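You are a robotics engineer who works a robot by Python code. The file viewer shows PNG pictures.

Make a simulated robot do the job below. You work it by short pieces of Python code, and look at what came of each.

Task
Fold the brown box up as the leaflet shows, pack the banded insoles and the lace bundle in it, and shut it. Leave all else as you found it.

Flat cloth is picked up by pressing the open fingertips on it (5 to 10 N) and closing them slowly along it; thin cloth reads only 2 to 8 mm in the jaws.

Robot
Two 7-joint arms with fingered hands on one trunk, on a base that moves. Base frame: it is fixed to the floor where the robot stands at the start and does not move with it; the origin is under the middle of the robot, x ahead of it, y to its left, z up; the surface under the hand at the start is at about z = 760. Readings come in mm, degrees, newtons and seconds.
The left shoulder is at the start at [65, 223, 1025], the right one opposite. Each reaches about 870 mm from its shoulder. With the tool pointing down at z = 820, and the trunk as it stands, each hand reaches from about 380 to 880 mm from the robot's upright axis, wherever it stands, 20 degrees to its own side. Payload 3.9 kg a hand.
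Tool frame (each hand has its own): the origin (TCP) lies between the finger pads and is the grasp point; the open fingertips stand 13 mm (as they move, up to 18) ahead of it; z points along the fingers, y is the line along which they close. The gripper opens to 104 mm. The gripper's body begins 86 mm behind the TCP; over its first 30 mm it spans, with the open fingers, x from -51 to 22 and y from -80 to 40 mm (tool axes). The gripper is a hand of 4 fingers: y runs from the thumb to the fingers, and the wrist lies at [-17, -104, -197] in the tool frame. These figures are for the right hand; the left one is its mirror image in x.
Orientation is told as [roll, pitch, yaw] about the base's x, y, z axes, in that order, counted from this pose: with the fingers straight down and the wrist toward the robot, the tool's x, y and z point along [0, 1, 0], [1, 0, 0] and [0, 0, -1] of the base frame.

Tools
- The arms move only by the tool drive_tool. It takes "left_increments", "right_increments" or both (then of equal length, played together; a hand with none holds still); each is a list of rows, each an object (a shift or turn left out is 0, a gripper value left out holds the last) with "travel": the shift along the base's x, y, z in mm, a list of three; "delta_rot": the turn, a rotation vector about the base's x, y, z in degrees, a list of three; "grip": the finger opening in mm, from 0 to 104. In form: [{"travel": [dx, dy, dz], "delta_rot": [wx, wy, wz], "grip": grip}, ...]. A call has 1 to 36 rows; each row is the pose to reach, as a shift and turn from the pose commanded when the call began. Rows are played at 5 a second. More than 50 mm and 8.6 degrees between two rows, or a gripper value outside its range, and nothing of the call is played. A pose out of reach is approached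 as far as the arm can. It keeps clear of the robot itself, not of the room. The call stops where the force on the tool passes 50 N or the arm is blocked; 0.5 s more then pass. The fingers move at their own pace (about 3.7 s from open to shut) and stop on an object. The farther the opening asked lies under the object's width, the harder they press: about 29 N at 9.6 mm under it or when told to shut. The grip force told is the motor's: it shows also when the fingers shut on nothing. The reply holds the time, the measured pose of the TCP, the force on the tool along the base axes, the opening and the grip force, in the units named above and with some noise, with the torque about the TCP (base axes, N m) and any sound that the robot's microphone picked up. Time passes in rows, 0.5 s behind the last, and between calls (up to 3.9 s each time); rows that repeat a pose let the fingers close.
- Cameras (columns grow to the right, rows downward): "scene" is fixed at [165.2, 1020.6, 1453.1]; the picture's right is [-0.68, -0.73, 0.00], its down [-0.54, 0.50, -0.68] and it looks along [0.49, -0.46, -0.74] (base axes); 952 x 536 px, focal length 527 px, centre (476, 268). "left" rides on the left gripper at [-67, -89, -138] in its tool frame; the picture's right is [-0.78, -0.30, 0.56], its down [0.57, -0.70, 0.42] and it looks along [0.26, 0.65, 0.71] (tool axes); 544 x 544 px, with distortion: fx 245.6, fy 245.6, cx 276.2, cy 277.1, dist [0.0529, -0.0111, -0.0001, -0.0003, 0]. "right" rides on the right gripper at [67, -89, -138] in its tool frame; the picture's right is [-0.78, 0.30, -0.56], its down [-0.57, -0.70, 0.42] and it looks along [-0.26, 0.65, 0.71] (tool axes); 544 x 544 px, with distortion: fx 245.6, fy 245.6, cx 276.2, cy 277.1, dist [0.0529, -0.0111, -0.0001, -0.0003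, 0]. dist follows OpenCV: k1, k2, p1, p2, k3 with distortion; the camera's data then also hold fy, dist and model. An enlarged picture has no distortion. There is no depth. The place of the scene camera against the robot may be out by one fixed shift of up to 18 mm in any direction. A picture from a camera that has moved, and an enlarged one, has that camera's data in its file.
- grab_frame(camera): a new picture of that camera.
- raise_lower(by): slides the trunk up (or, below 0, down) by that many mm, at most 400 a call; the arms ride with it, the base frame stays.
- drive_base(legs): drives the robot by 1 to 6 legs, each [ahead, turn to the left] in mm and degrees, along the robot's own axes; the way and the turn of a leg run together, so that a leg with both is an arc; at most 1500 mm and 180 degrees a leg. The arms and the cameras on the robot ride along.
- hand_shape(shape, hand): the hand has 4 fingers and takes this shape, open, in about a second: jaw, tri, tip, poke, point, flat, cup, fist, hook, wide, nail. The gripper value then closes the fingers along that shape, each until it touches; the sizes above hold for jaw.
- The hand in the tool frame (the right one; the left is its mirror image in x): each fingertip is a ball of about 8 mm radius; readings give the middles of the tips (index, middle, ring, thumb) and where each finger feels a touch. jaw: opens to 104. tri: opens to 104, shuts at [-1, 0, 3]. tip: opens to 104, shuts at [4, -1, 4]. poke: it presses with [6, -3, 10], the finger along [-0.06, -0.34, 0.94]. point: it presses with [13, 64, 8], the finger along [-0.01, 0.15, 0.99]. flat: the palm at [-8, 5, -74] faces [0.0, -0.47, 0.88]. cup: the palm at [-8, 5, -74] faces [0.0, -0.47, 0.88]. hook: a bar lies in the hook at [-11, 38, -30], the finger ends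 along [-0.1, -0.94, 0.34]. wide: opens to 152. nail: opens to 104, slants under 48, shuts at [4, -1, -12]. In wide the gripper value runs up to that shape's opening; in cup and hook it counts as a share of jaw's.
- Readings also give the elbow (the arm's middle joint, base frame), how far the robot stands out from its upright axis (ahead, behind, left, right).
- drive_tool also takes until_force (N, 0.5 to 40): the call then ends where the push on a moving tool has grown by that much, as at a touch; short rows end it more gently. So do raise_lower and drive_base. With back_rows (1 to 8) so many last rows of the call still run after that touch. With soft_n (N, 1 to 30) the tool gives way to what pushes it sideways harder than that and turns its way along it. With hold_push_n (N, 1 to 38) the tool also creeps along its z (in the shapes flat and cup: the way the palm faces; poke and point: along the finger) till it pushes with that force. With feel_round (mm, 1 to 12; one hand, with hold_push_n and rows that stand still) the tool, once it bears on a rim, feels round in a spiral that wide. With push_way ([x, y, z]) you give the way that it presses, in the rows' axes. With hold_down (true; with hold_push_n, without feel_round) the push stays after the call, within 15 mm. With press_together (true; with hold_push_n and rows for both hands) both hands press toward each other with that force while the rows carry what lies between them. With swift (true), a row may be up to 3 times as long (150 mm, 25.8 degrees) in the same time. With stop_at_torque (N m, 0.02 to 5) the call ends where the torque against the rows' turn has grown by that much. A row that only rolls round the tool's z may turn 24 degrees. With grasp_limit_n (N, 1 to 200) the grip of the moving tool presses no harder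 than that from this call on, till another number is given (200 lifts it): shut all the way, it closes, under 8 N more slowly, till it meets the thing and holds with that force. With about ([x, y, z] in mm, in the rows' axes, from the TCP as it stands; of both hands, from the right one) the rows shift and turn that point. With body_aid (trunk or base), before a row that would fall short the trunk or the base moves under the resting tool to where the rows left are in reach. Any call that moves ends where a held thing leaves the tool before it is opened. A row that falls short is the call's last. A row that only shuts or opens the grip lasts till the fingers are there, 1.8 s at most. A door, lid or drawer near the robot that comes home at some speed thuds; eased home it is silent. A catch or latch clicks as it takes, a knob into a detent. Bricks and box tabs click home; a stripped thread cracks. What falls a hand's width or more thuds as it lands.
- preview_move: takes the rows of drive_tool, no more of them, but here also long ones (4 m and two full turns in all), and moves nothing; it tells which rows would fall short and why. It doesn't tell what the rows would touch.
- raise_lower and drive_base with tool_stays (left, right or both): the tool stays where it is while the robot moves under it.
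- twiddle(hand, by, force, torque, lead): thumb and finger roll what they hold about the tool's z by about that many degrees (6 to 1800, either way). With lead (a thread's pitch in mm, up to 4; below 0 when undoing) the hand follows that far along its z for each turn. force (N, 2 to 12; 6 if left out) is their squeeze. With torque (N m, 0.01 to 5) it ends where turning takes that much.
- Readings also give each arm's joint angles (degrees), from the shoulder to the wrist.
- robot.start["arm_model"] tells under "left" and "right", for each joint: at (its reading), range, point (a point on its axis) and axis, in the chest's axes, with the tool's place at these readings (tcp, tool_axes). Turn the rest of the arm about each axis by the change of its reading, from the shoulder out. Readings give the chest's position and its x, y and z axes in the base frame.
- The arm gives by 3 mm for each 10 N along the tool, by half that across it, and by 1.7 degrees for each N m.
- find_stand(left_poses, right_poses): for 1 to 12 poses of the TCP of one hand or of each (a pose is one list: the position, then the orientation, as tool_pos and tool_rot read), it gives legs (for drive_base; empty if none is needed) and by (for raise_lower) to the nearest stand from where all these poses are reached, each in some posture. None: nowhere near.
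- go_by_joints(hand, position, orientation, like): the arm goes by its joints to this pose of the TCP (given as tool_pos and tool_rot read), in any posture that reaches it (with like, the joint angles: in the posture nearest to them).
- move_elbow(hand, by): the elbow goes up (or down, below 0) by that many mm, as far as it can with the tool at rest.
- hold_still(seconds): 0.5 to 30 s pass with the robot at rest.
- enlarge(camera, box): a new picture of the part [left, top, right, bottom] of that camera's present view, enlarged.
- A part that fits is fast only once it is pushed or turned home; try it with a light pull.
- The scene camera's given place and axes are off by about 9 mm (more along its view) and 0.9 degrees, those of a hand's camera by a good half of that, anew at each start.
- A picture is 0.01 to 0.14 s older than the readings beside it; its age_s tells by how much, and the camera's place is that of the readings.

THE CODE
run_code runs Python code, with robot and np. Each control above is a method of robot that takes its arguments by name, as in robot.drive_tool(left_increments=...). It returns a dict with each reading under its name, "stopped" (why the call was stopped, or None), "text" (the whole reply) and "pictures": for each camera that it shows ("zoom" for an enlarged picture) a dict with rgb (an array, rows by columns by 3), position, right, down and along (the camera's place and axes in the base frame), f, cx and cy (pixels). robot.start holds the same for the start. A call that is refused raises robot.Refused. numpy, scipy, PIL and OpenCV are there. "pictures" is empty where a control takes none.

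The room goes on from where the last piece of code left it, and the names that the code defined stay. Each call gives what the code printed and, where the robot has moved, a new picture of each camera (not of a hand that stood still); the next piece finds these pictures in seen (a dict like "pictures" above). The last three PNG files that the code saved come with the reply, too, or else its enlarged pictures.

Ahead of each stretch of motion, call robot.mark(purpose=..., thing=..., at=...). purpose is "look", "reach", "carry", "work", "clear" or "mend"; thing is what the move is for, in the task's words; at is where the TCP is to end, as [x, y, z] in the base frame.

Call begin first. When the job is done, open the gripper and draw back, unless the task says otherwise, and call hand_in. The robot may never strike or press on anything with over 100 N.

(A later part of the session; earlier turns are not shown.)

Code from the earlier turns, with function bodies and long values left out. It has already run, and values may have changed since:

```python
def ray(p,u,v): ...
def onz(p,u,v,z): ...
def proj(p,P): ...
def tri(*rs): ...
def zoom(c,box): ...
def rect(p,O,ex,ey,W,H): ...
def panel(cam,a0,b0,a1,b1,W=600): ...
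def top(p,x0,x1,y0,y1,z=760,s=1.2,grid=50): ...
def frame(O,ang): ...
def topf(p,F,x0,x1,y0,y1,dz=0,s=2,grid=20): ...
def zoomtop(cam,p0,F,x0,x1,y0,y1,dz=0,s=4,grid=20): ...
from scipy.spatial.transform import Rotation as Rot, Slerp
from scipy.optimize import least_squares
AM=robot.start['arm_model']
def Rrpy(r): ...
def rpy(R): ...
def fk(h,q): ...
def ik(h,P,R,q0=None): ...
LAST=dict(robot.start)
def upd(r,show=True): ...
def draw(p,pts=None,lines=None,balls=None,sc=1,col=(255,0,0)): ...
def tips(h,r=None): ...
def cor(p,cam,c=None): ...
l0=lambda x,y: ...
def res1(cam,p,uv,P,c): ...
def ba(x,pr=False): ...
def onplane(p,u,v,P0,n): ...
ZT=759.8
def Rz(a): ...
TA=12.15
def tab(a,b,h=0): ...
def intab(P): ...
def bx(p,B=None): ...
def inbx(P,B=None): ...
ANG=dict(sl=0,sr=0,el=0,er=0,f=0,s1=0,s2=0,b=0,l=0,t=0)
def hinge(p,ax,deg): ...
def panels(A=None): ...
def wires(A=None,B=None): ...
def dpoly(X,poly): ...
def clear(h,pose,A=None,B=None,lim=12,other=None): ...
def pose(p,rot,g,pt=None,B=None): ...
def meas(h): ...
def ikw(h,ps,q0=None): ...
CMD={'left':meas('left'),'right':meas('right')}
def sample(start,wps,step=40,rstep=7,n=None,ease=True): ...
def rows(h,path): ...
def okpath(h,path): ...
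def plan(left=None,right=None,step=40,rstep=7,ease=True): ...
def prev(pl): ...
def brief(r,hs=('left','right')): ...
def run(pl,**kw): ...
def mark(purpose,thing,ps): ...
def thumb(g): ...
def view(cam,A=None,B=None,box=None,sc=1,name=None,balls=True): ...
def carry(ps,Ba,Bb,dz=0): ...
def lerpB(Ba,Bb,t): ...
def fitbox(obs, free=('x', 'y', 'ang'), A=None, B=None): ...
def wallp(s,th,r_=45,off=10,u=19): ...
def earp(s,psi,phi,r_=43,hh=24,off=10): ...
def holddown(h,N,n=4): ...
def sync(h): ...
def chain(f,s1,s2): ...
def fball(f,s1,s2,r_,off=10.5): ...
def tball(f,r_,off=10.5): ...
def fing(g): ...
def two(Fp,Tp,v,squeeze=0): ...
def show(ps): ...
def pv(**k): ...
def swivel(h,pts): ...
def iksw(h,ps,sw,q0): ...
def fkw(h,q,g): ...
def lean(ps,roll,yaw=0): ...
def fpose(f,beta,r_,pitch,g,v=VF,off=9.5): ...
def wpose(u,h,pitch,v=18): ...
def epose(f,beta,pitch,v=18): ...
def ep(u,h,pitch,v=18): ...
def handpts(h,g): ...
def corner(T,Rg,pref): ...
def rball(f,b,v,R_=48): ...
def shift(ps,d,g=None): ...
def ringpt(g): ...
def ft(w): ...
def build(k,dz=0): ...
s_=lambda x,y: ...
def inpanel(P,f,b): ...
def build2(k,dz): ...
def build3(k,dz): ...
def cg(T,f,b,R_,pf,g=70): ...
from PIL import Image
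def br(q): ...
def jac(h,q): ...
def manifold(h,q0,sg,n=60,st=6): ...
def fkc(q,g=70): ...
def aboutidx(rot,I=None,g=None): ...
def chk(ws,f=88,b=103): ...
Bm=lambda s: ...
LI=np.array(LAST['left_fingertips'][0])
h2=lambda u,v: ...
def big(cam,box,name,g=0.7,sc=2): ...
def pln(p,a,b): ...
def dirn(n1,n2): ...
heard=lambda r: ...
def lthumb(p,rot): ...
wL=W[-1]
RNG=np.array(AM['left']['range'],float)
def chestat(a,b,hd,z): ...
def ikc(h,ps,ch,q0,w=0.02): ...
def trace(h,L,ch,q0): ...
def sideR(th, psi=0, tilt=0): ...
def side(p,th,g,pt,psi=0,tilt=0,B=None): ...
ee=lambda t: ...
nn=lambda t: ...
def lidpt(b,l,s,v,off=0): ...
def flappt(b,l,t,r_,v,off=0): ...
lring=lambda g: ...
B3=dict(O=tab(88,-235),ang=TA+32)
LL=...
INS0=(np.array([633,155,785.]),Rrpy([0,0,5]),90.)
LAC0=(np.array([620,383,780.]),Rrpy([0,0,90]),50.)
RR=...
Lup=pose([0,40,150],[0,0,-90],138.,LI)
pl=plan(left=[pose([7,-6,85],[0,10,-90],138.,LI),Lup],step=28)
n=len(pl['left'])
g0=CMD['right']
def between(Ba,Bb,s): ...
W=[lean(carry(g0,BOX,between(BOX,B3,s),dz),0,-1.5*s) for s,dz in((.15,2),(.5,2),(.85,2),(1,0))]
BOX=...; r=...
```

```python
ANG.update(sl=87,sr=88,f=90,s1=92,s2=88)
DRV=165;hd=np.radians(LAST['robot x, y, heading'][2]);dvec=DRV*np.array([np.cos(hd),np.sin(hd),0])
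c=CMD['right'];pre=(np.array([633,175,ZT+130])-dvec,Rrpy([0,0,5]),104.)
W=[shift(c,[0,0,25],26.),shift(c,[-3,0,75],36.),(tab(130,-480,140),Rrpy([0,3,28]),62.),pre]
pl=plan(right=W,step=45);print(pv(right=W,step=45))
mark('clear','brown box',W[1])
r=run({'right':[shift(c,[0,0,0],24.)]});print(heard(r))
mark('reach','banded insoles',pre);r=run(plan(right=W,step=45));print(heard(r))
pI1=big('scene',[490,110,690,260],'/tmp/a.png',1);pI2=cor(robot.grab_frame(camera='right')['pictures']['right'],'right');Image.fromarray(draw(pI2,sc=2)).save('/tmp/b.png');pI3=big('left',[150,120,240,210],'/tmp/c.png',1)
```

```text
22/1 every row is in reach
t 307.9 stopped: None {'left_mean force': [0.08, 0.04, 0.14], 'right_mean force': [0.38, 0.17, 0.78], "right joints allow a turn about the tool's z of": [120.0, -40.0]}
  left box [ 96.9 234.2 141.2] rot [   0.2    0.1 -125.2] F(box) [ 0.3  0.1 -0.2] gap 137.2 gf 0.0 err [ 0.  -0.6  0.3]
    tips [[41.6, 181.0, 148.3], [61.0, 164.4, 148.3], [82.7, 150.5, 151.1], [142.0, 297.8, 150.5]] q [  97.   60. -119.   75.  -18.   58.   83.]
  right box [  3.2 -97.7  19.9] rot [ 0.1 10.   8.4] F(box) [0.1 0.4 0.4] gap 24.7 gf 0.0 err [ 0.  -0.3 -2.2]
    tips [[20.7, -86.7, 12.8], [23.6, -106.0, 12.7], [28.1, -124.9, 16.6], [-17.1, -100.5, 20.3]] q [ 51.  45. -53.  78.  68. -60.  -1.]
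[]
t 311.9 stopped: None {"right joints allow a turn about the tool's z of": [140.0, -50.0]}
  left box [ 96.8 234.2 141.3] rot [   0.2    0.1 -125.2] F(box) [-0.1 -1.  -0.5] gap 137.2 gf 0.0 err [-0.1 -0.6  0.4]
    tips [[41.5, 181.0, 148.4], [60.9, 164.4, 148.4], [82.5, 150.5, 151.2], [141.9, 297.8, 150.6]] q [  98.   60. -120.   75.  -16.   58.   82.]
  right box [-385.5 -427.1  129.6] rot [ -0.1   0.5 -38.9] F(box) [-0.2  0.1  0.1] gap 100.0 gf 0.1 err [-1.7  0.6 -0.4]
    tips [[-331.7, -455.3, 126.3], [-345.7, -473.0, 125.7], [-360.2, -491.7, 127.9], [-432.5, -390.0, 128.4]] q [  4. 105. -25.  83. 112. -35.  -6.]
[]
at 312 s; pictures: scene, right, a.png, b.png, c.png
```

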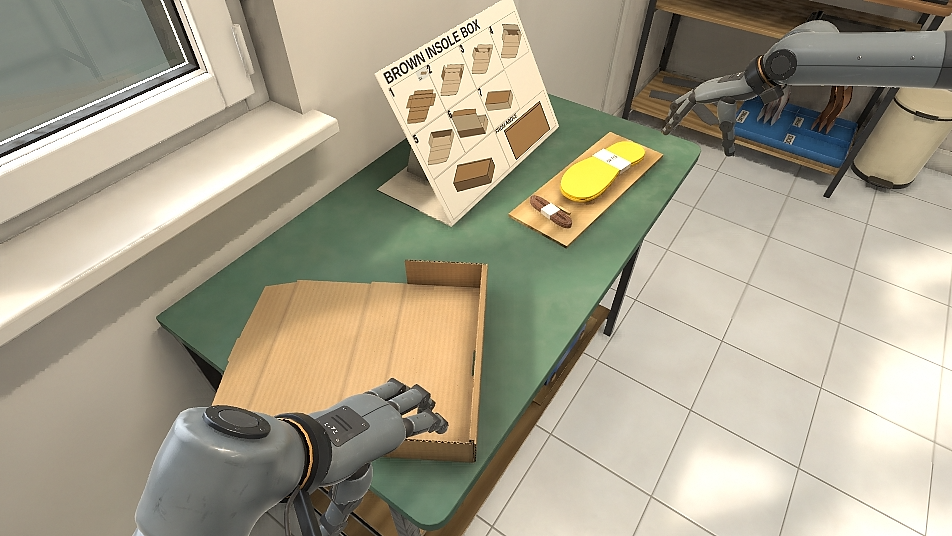

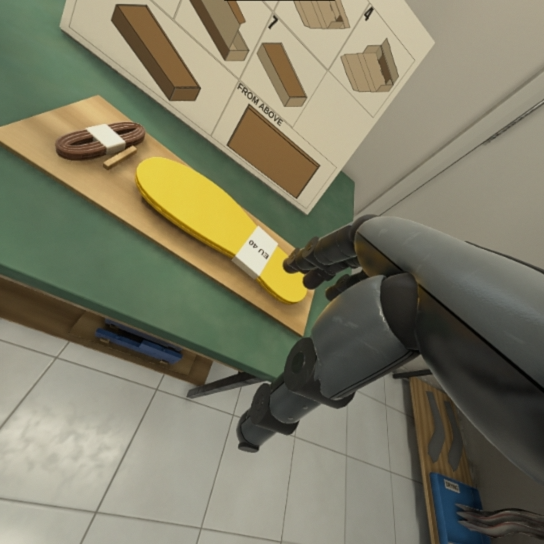

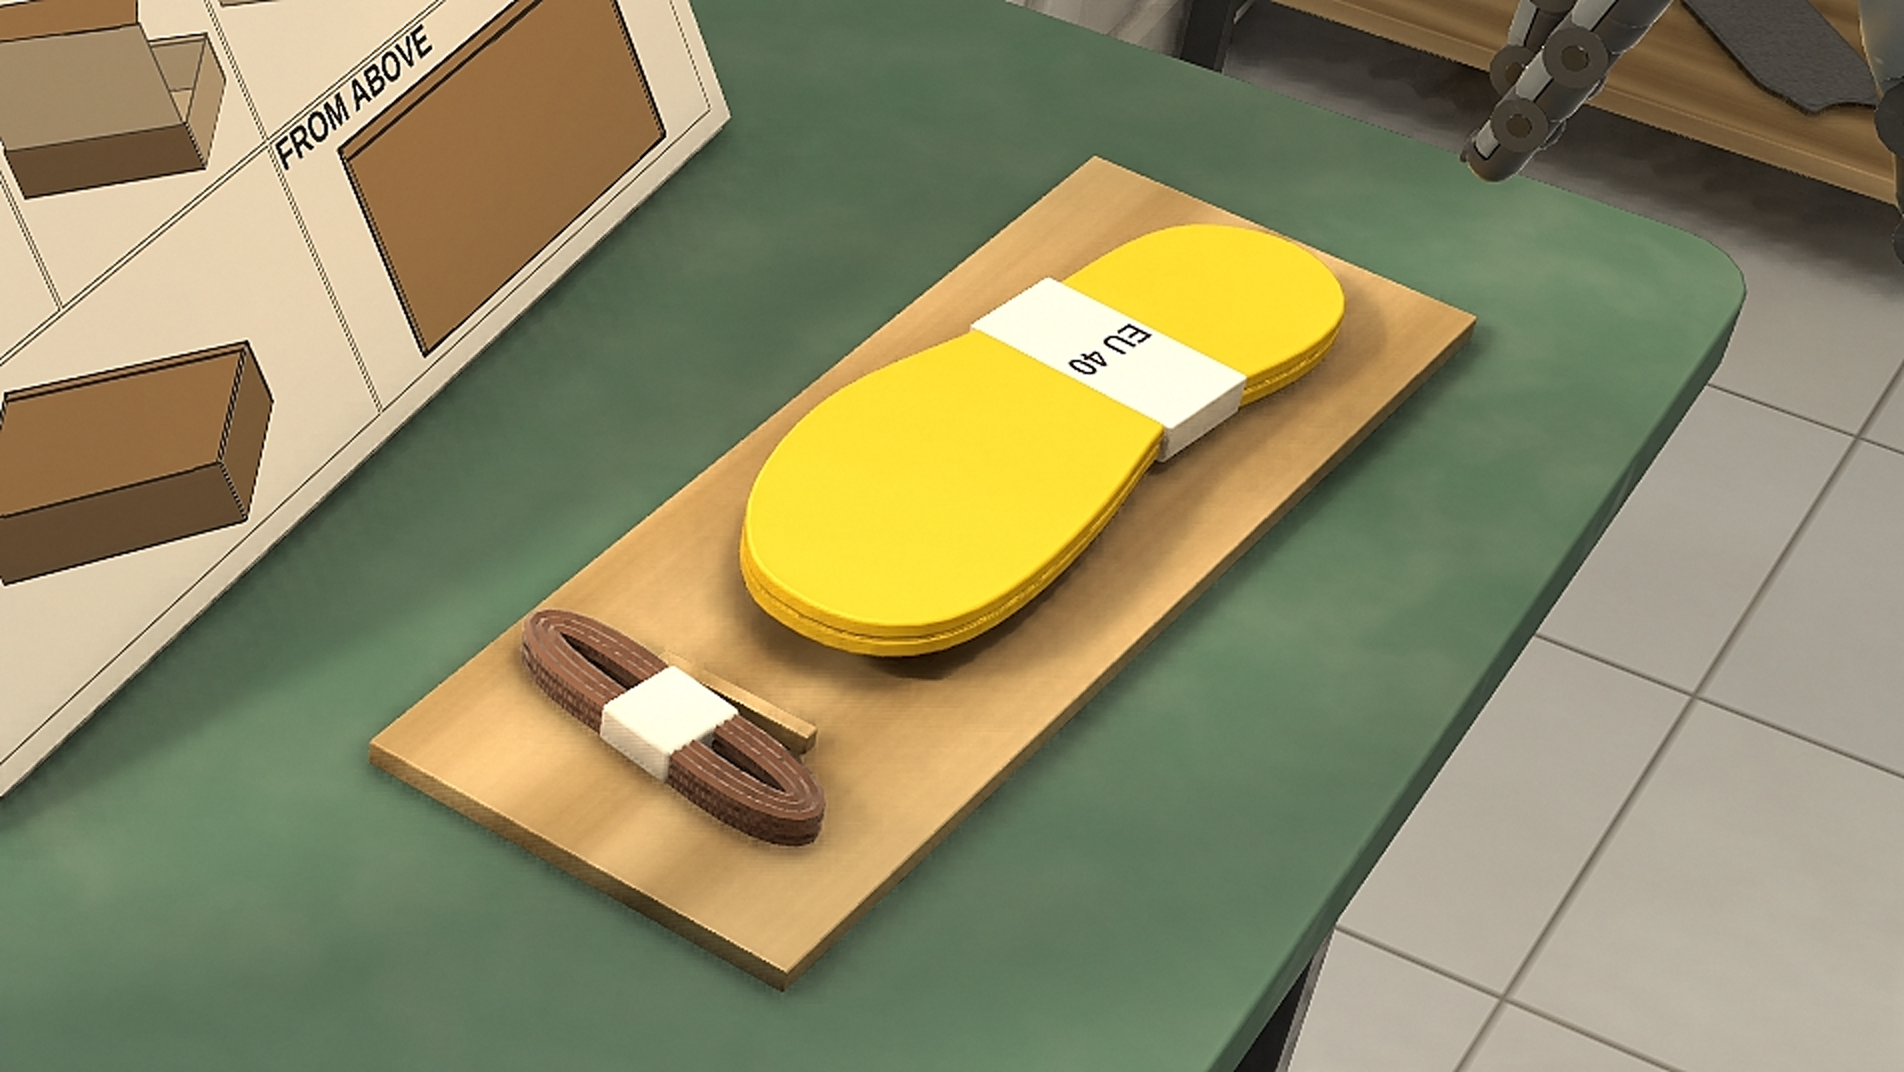

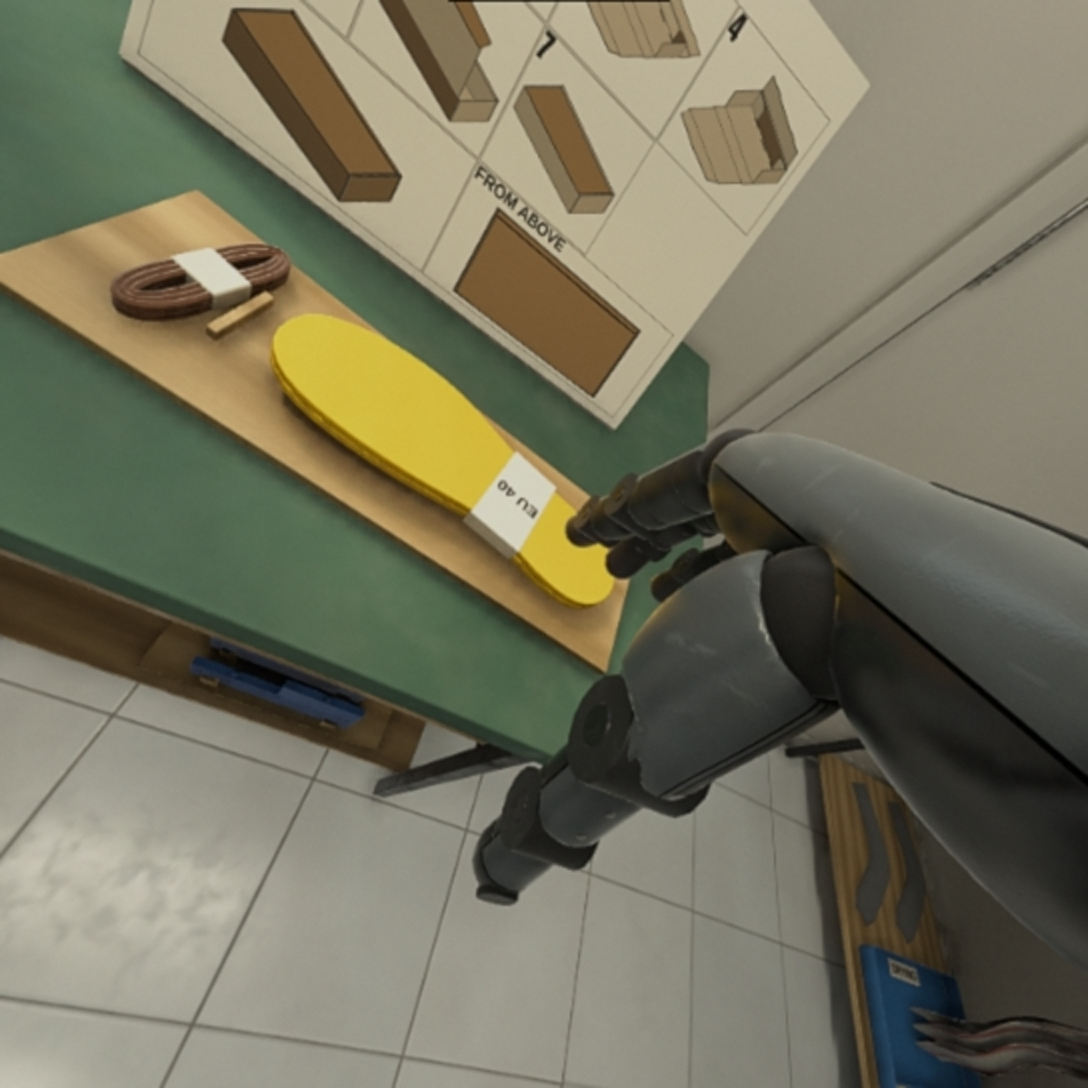

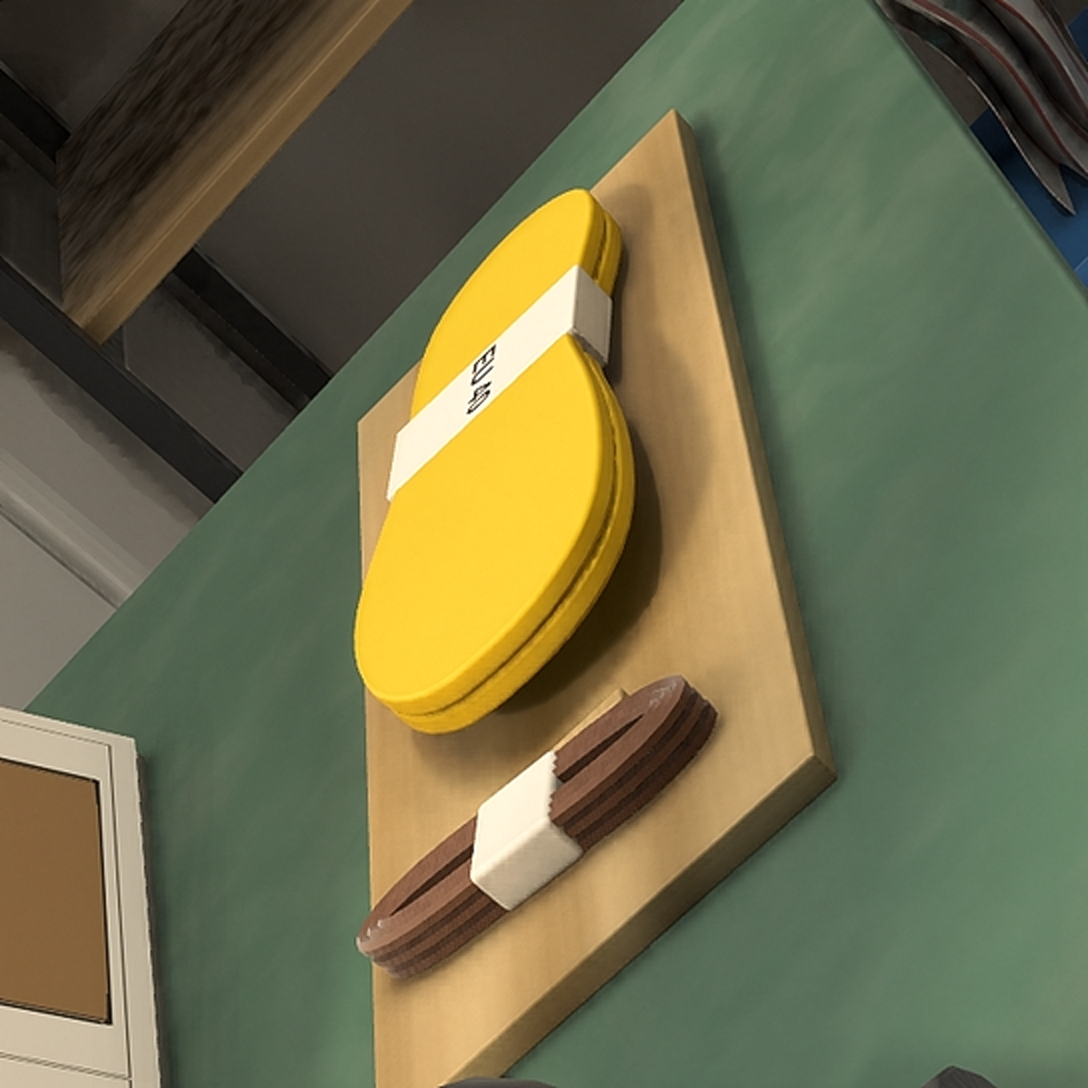

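```python
def T3(a=None,b=None,c=None):
    P,e=tri(*[ray(p,*h2(*q)) for p,q in((pI1,a),(pI2,b),(pI3,c)) if q]);print((P-[0,0,ZT]).round(1),np.round(e,1));return P
print('band');IB=np.array([T3((1170,432),(474,513),(570,333)),T3((1246,378),(517,552),(578,266)),T3((1050,278),(556,488),(397,435)),T3((971,324),(517,452),(388,497))]);T3((1163,461),(464,520),(607,366))
print('laces');LB=np.array([T3((667,757),(172,257),(550,818)),T3((738,711),(214,295),(555,752)),T3((676,666),(251,285),(478,810)),T3((602,708),(213,248),(470,878))]);T3((666,781),None,(583,851))
print('board');T3((786,975),None,(812,753));T3((1477,317),(606,668),(674,110));T3((370,745),(196,190))
print('ledge');T3((808,738),(207,325));T3((817,728),(216,334),(622,690));T3((668,651),(273,297))
Image.fromarray(np.hstack([topf(pI1,frame([0,0,IB[:,2].mean()],0),540,710,40,440,s=2.3),topf(pI2,frame([0,0,IB[:,2].mean()],0),540,710,40,440,s=2.3)])).save('/tmp/a.png')
pS=view('scene',box=[200,220,560,490],sc=2,name='/tmp/b.png',balls=False)
```

```text
band
[583.8 187.4  24.3] [1.  0.8 0.2]
[582.9 150.3  24. ] [0.5 0.1 0.4]
[654.2 152.   23.9] [0.2 0.3 0.2]
[653.3 190.7  25.8] [0.7 0.3 0.9]
[582.7 188.8  13.9] [0.4 0.8 0.7]
laces
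[590.7 397.2  19.5] [1.  1.  1.1]
[589.6 370.8  19.7] [0.2 0.3 0.5]
[613.9 369.1  19.8] [0.5 0.1 0.4]
[615.8 395.6  19.8] [0.9 0.8 0.7]
[590.9 396.4   9.3] [0.2 0.2]
board
[521.3 429.4   9.3] [0. 0.]
[564.5  51.5   8.8] [0.6 1.9 1.7]
[657.  442.8   7.2] [0.4 0.4]
ledge
[573.4 360.4  15.3] [0.5 0.5]
[573.9 355.1  14.3] [0.4 0.1 0.4]
[622.5 361.3  15.3] [0.2 0.2]
at 312 s; pictures: a.png, b.png
```

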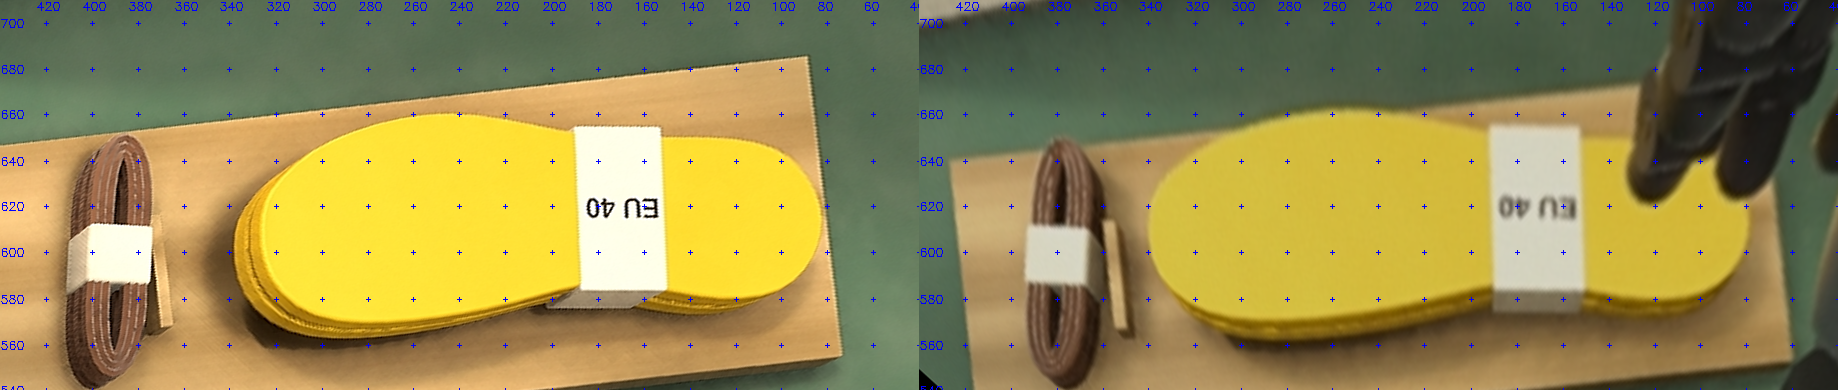

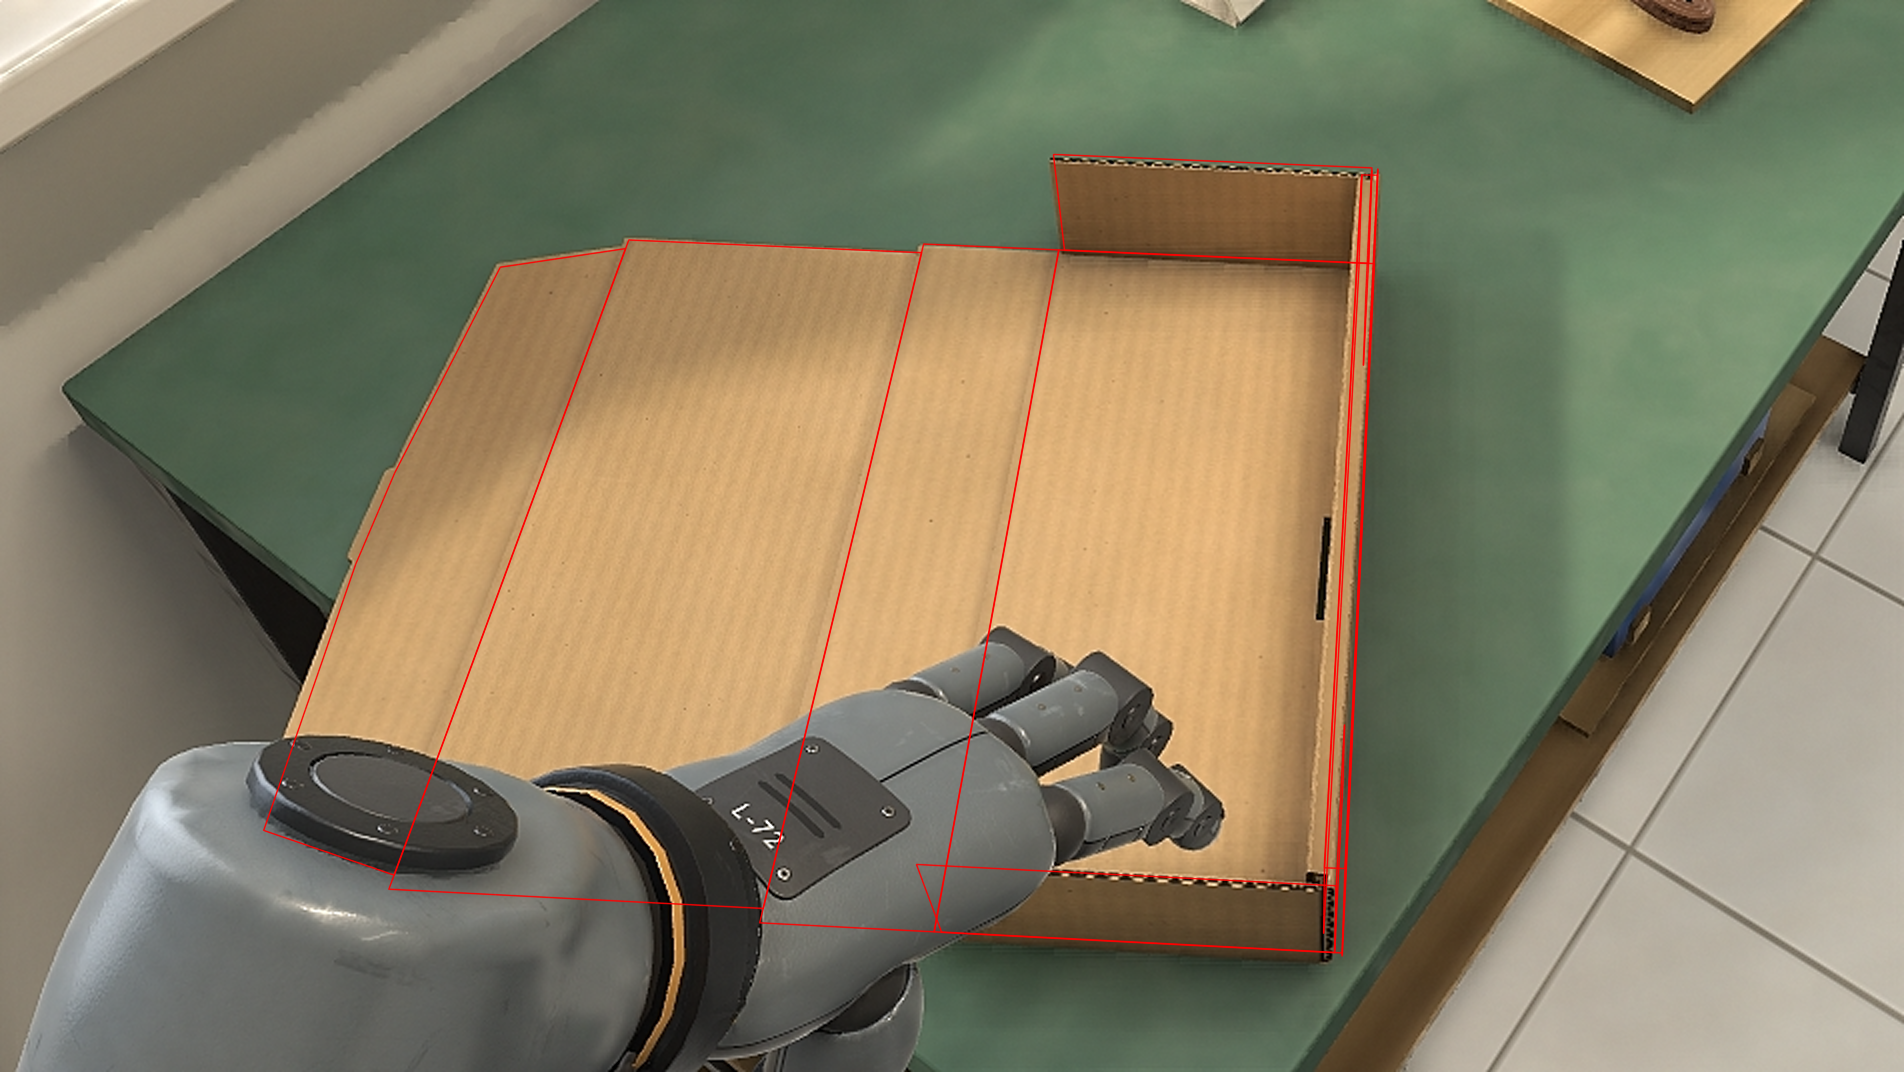

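```python
obs=[(pS,h2(497,264),'flap',4),(pS,h2(626,238),'lid',2),(pS,h2(920,244),'back',2),(pS,h2(1325,568),np.array([10.5,0,2.7])),(pS,h2(1330,889),np.array([0,154.4,59.7])),(pS,h2(1377,170),np.array([0,-154.4,60.5])),(pS,h2(1326,962),np.array([0,154.4,1.35]))]
A_,BOX=fitbox(obs);print(intab(BOX['O']),BOX['ang']-TA)
mark('reach','banded insoles',(pre[0]+dvec,))
r=upd(robot.drive_base(legs=[[DRV-10,0]]),False)
for h in('left','right'): CMD[h]=(meas(h)[0],meas(h)[1],CMD[h][2])
brief(r);print(LAST['robot x, y, heading'],LAST['right_tool_pos'],LAST['right_tool_rot'])
p=cor(robot.grab_frame(camera='right')['pictures']['right'],'right')
Image.fromarray(draw(p,lines=[IB[[0,1,2,3,0]],LB[[0,1,2,3,0]]],balls=tips('right'),sc=2)).save('/tmp/a.png')
p=cor(zoom('scene',[520,40,720,240]),'scene');Image.fromarray(draw(p,lines=[IB[[0,1,2,3,0]]],balls=tips('right'),sc=1.5)).save('/tmp/b.png')
```

```text
fit {'x': np.float64(0.4), 'y': np.float64(3.6), 'ang': np.float64(-0.6)} res [ 0.3 -0.1  0.1 -0.2  0.2 -0.  -0.  -1.1 -0.2  0.3 -1.  -0.3  0.6  1.3]
[  89.1 -231.5    0. ] 31.392079316091
t 313.7 stopped: None {}
  left box [227.5 157.8 139.8] rot [   0.     0.1 -124.3] F(box) [ 0.6 -0.6  0.2] gap 137.2 gf 0.2 err [0. 0. 0.]
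    tips [[173.1, 103.7, 147.0], [192.8, 87.4, 146.9], [214.7, 73.9, 149.6], [271.7, 222.0, 149.1]] q [  98.   60. -120.   75.  -16.   58.   82.]
  right box [-243.6 -507.   129.7] rot [ -0.2   0.8 -38. ] F(box) [-0.2  0.3  0.7] gap 100.0 gf 0.1 err [0. 0. 0.]
    tips [[-189.5, -534.4, 126.0], [-203.2, -552.2, 125.5], [-217.4, -571.1, 127.8], [-291.2, -470.5, 128.8]] q [  4. 105. -25.  83. 112. -35.  -6.]
[-30.9, 690.9, 14.8] [623.6, 176.5, 889.5] [-0.2, 0.8, 5.5]
at 314 s; pictures: scene, right, left, a.png, b.png
```

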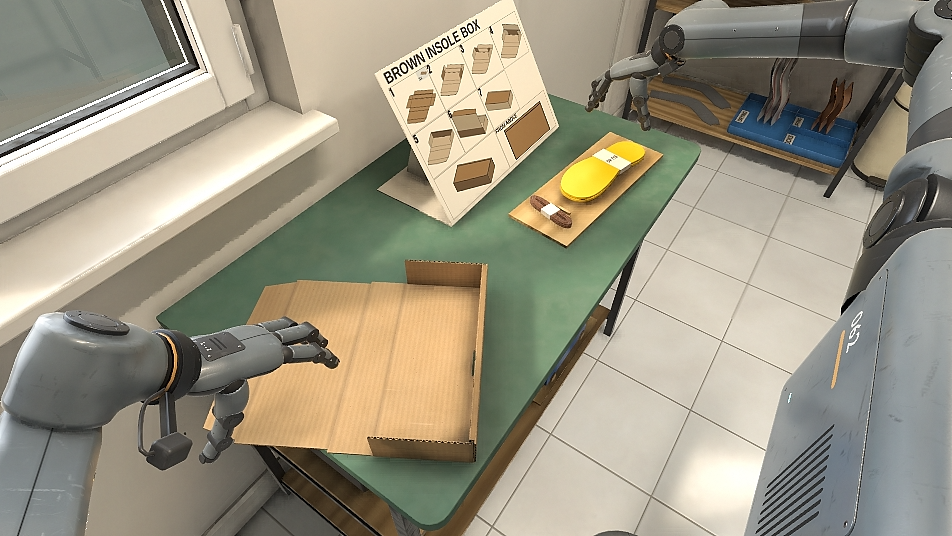

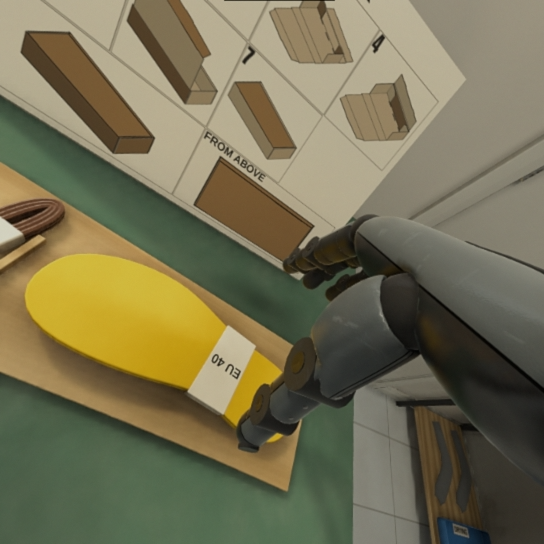

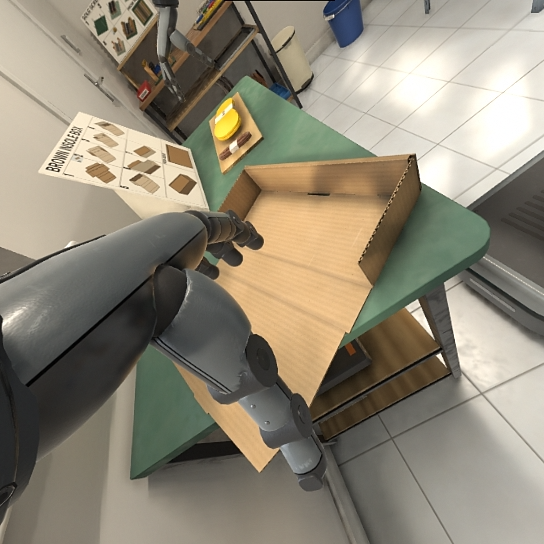

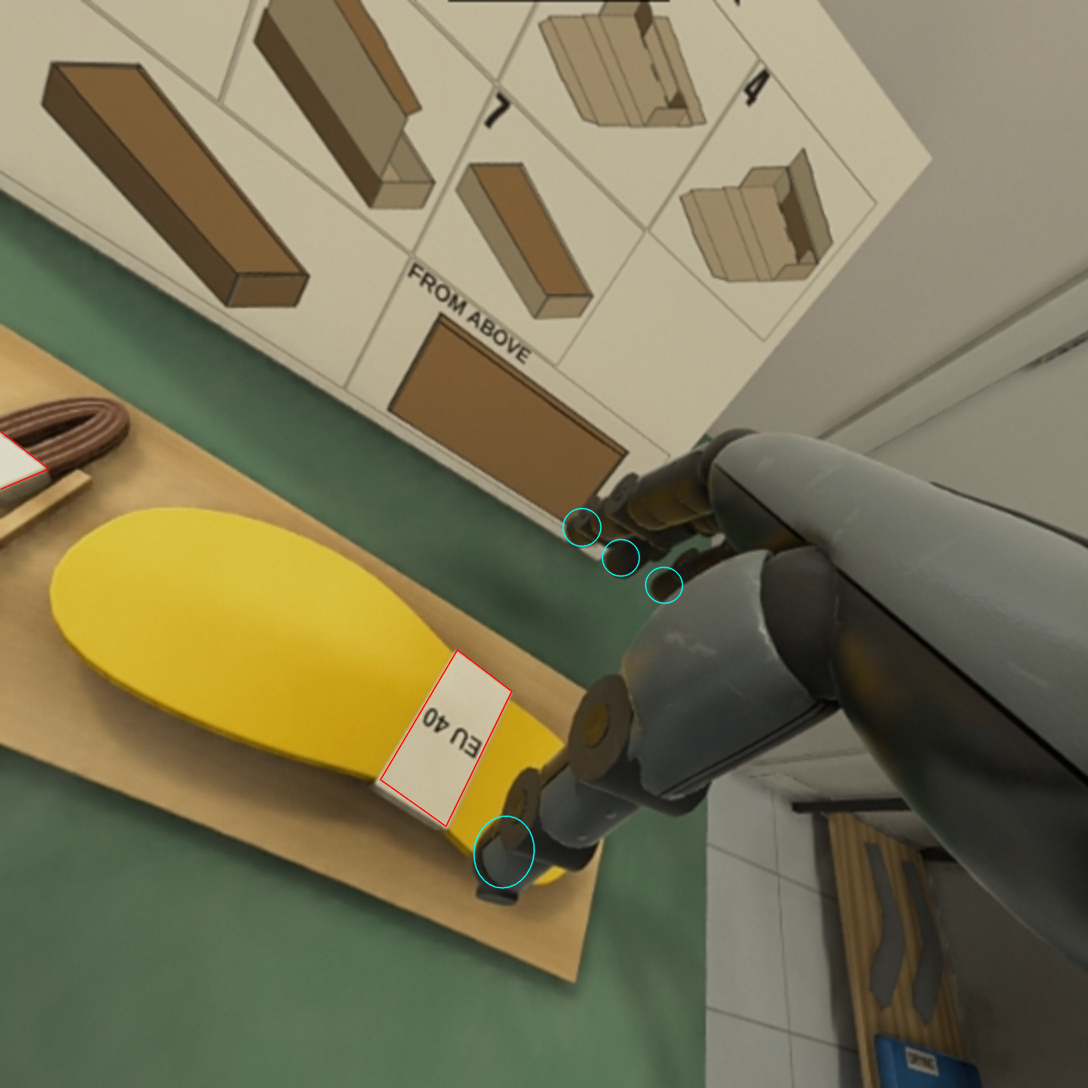

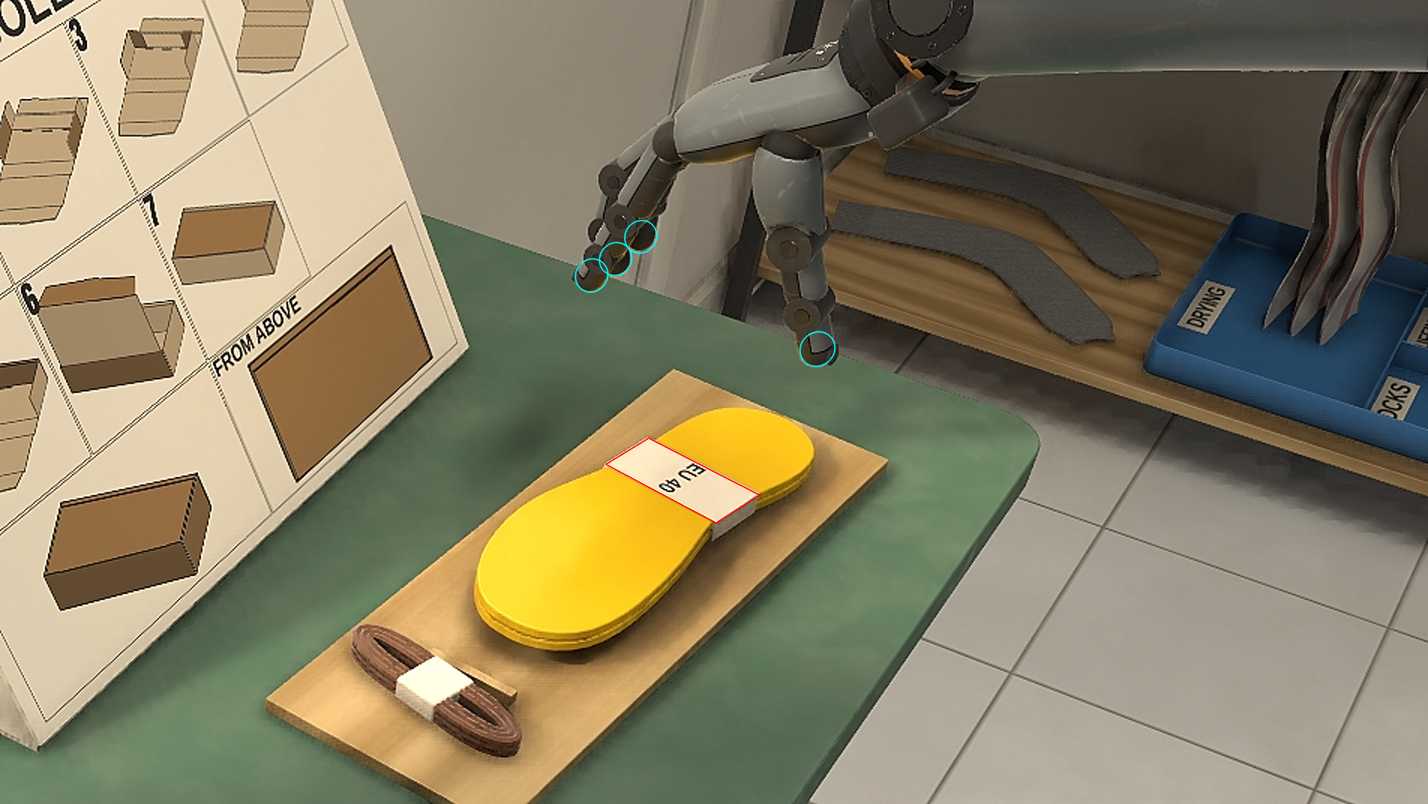

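```python
G=(np.array([618.5,181,ZT+23.]),Rrpy([3,-1,1]),86.)
W=[(G[0]+[0,0,35],G[1],88.),G];print(pv(right=W))
mark('reach','banded insoles',G);r=run(plan(right=W,step=20));print(tips('right')-[0,0,ZT])
if abs(r['right_ft_force'][2])<6:
    r=run({'right':[(G[0],G[1],58.)]});print(tips('right')-[0,0,ZT])
big('scene',[550,90,680,210],'/tmp/b.png',1,1.5);
```

```text
6/1 every row is in reach
t 315.8 stopped: None {"right joints allow a turn about the tool's z of": [0.0, 0.0]}
  left box [228.4 158.6 141.6] rot [   0.1    0.1 -124.3] F(box) [ 0.1 -0.4  0.7] gap 137.2 gf 0.0 err [0.9 0.8 1.8]
    tips [[174.0, 104.5, 148.7], [193.6, 88.2, 148.7], [215.5, 74.7, 151.4], [272.6, 222.8, 150.9]] q [  98.   60. -120.   75.  -16.   58.   82.]
  right box [-245.5 -500.9   23.1] rot [  2.9  -1.3 -42.5] F(box) [ 0.3 -0.6  0.2] gap 84.4 gf 0.1 err [-1.3 -0.7  0.1]
    tips [[-201.9, -525.5, 19.5], [-215.7, -543.0, 19.9], [-230.8, -560.6, 21.5], [-279.2, -470.2, 18.0]] q [  4.  93. -31.  81. 100. -25.   2.]
[[666.6 191.8  19.5]
 [668.7 169.6  19.9]
 [669.8 146.5  21.5]
 [572.5 178.6  18. ]]
t 317.1 stopped: None {'left_mean force': [0.12, -0.11, 0.05], 'right_mean force': [0.33, 0.0, -0.07], 'right_touch': [[10.9, 34.3, 3.9], [-10.9, 32.4, 3.7], [-32.4, 33.2, -0.4], [-0.7, -33.7, 2.7]], "right joints allow a turn about the tool's z of": [0.0, 0.0]}
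  left box [228.5 158.5 141.5] rot [   0.1    0.1 -124.3] F(box) [-0.4  0.2 -0.7] gap 137.2 gf 0.1 err [1.  0.7 1.7]
    tips [[174.1, 104.4, 148.6], [193.7, 88.1, 148.6], [215.6, 74.6, 151.3], [272.6, 222.8, 150.8]] q [  98.   60. -120.   75.  -16.   58.   82.]
  right box [-245.7 -501.1   23.1] rot [  2.9  -1.3 -42.5] F(box) [0.3 0.5 1.2] gap 61.8 gf 17.7 err [-1.5 -1.   0.1]
    tips [[-210.1, -520.5, 20.3], [-223.6, -535.5, 19.8], [-239.6, -552.2, 21.1], [-276.1, -474.9, 18.9]] q [  4.  93. -31.  81. 100. -25.   2.]
[[657.2 189.8  20.3]
 [657.8 169.6  19.8]
 [657.6 146.5  21.1]
 [578.  177.4  18.9]]
at 317 s; pictures: scene, right, b.png
```

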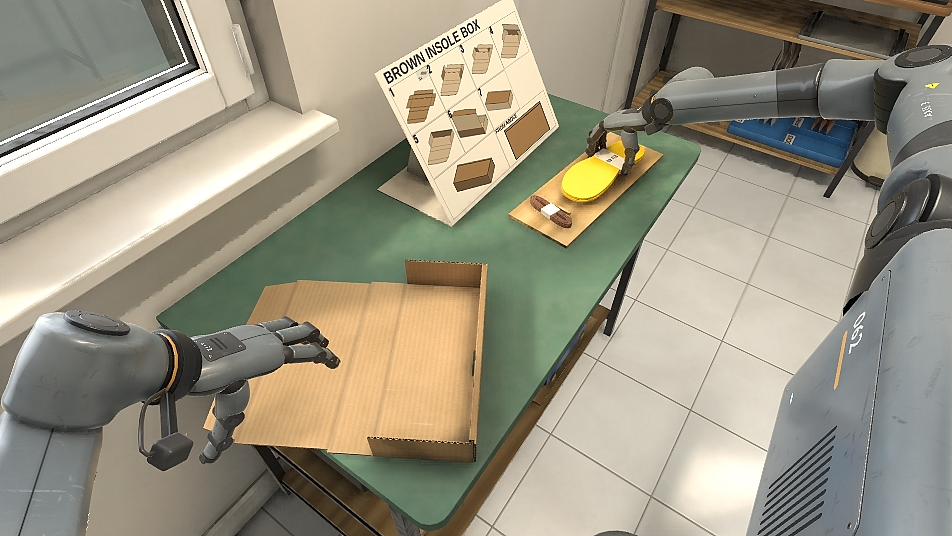

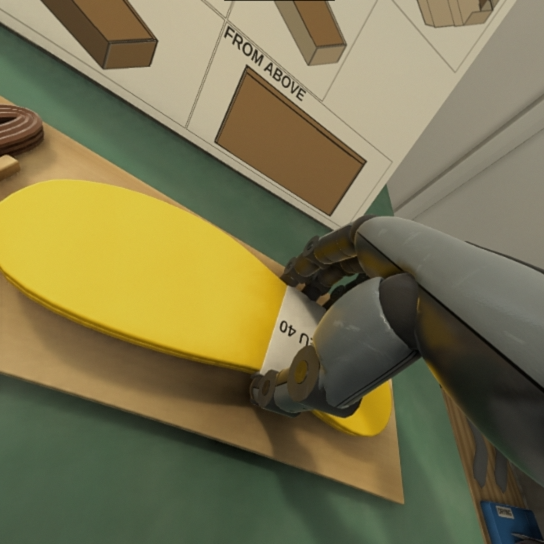

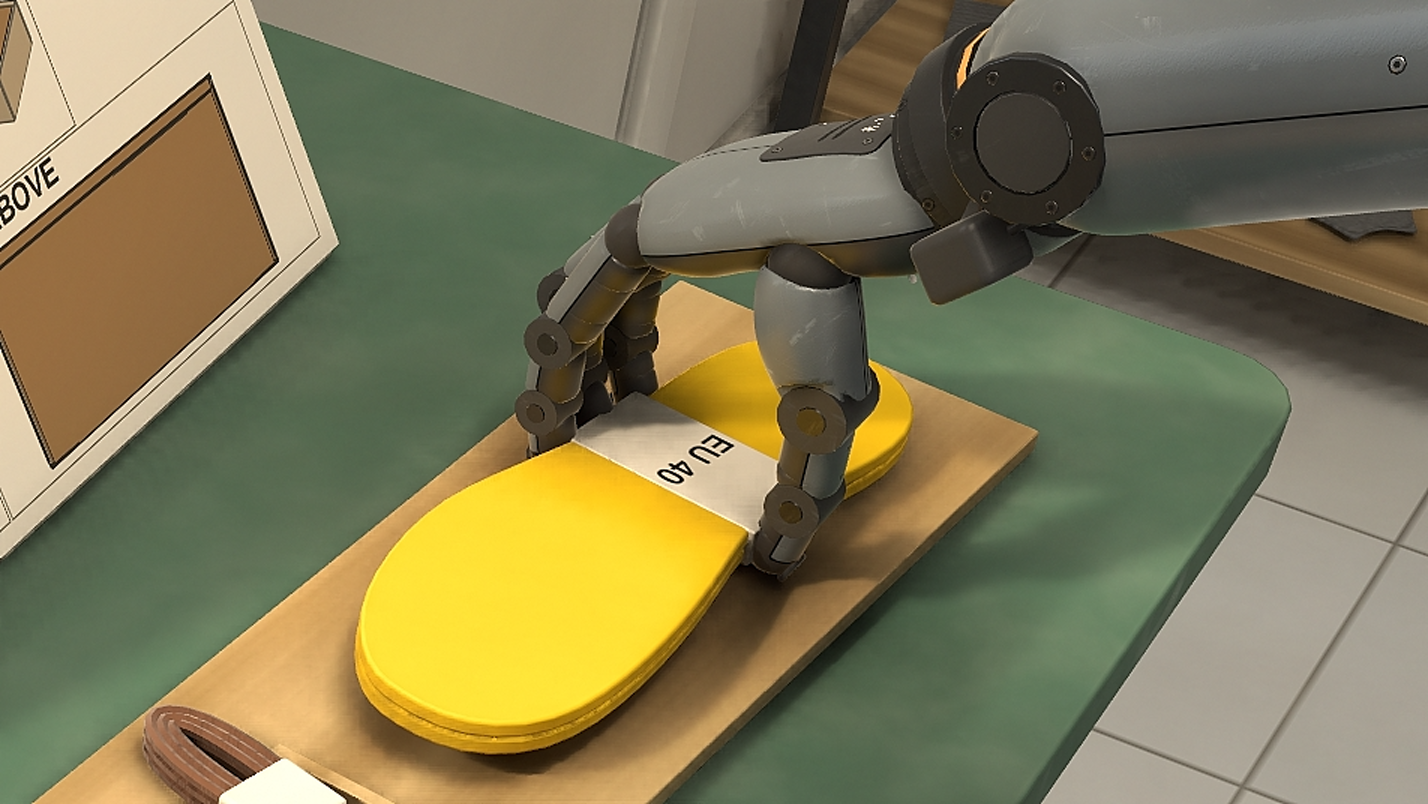

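```python
c=CMD['right'];g=58.
H=pose([85,-27,82],[0,-1,0.5],g)
W=[(c[0]+[0,3,30],c[1],g),(c[0]+[-12,60,85],Rrpy([1,-1,6]),g),(tab(165,-440,112),Rrpy([0,-1,30]),g),pose([80,-50,102],[0,-1,-1],g),H]
print(pv(right=W,step=38));mark('carry','banded insoles',pose([85,-27,17],[0,0,0],g))
r=run(plan(right=W,step=38));print(heard(r))
pS=big('scene',[360,220,560,480],'/tmp/a.png',1,2);pL=big('left',[220,50,440,270],'/tmp/b.png',1)
```

```text
21/1 every row is in reach
t 321.9 stopped: None {'right_touch': [[11.0, 33.9, 3.8], [-11.0, 32.8, 4.0], [-33.1, 32.5, -0.3], [-0.3, -34.3, 2.8]], "right joints allow a turn about the tool's z of": [120.0, -210.0]}
  left box [228.4 158.6 141.6] rot [   0.1    0.1 -124.3] F(box) [ 0.6 -0.5  0.4] gap 137.2 gf 0.1 err [0.9 0.8 1.8]
    tips [[174.0, 104.5, 148.7], [193.6, 88.2, 148.7], [215.5, 74.7, 151.4], [272.6, 222.8, 150.9]] q [  98.   60. -120.   75.  -16.   58.   82.]
  right box [ 83.7 -28.   82.7] rot [-0.  -1.3  0.5] F(box) [ 0.2  0.4 -0.4] gap 62.2 gf 12.4 err [-1.3 -1.   0.7]
    tips [[122.9, -18.1, 79.4], [123.3, -38.3, 79.9], [122.9, -61.3, 82.4], [43.5, -28.6, 78.5]] q [ 37.  54. -50. 120.  39. -63.  39.]
[]
at 322 s; pictures: scene, right, a.png, b.png
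```

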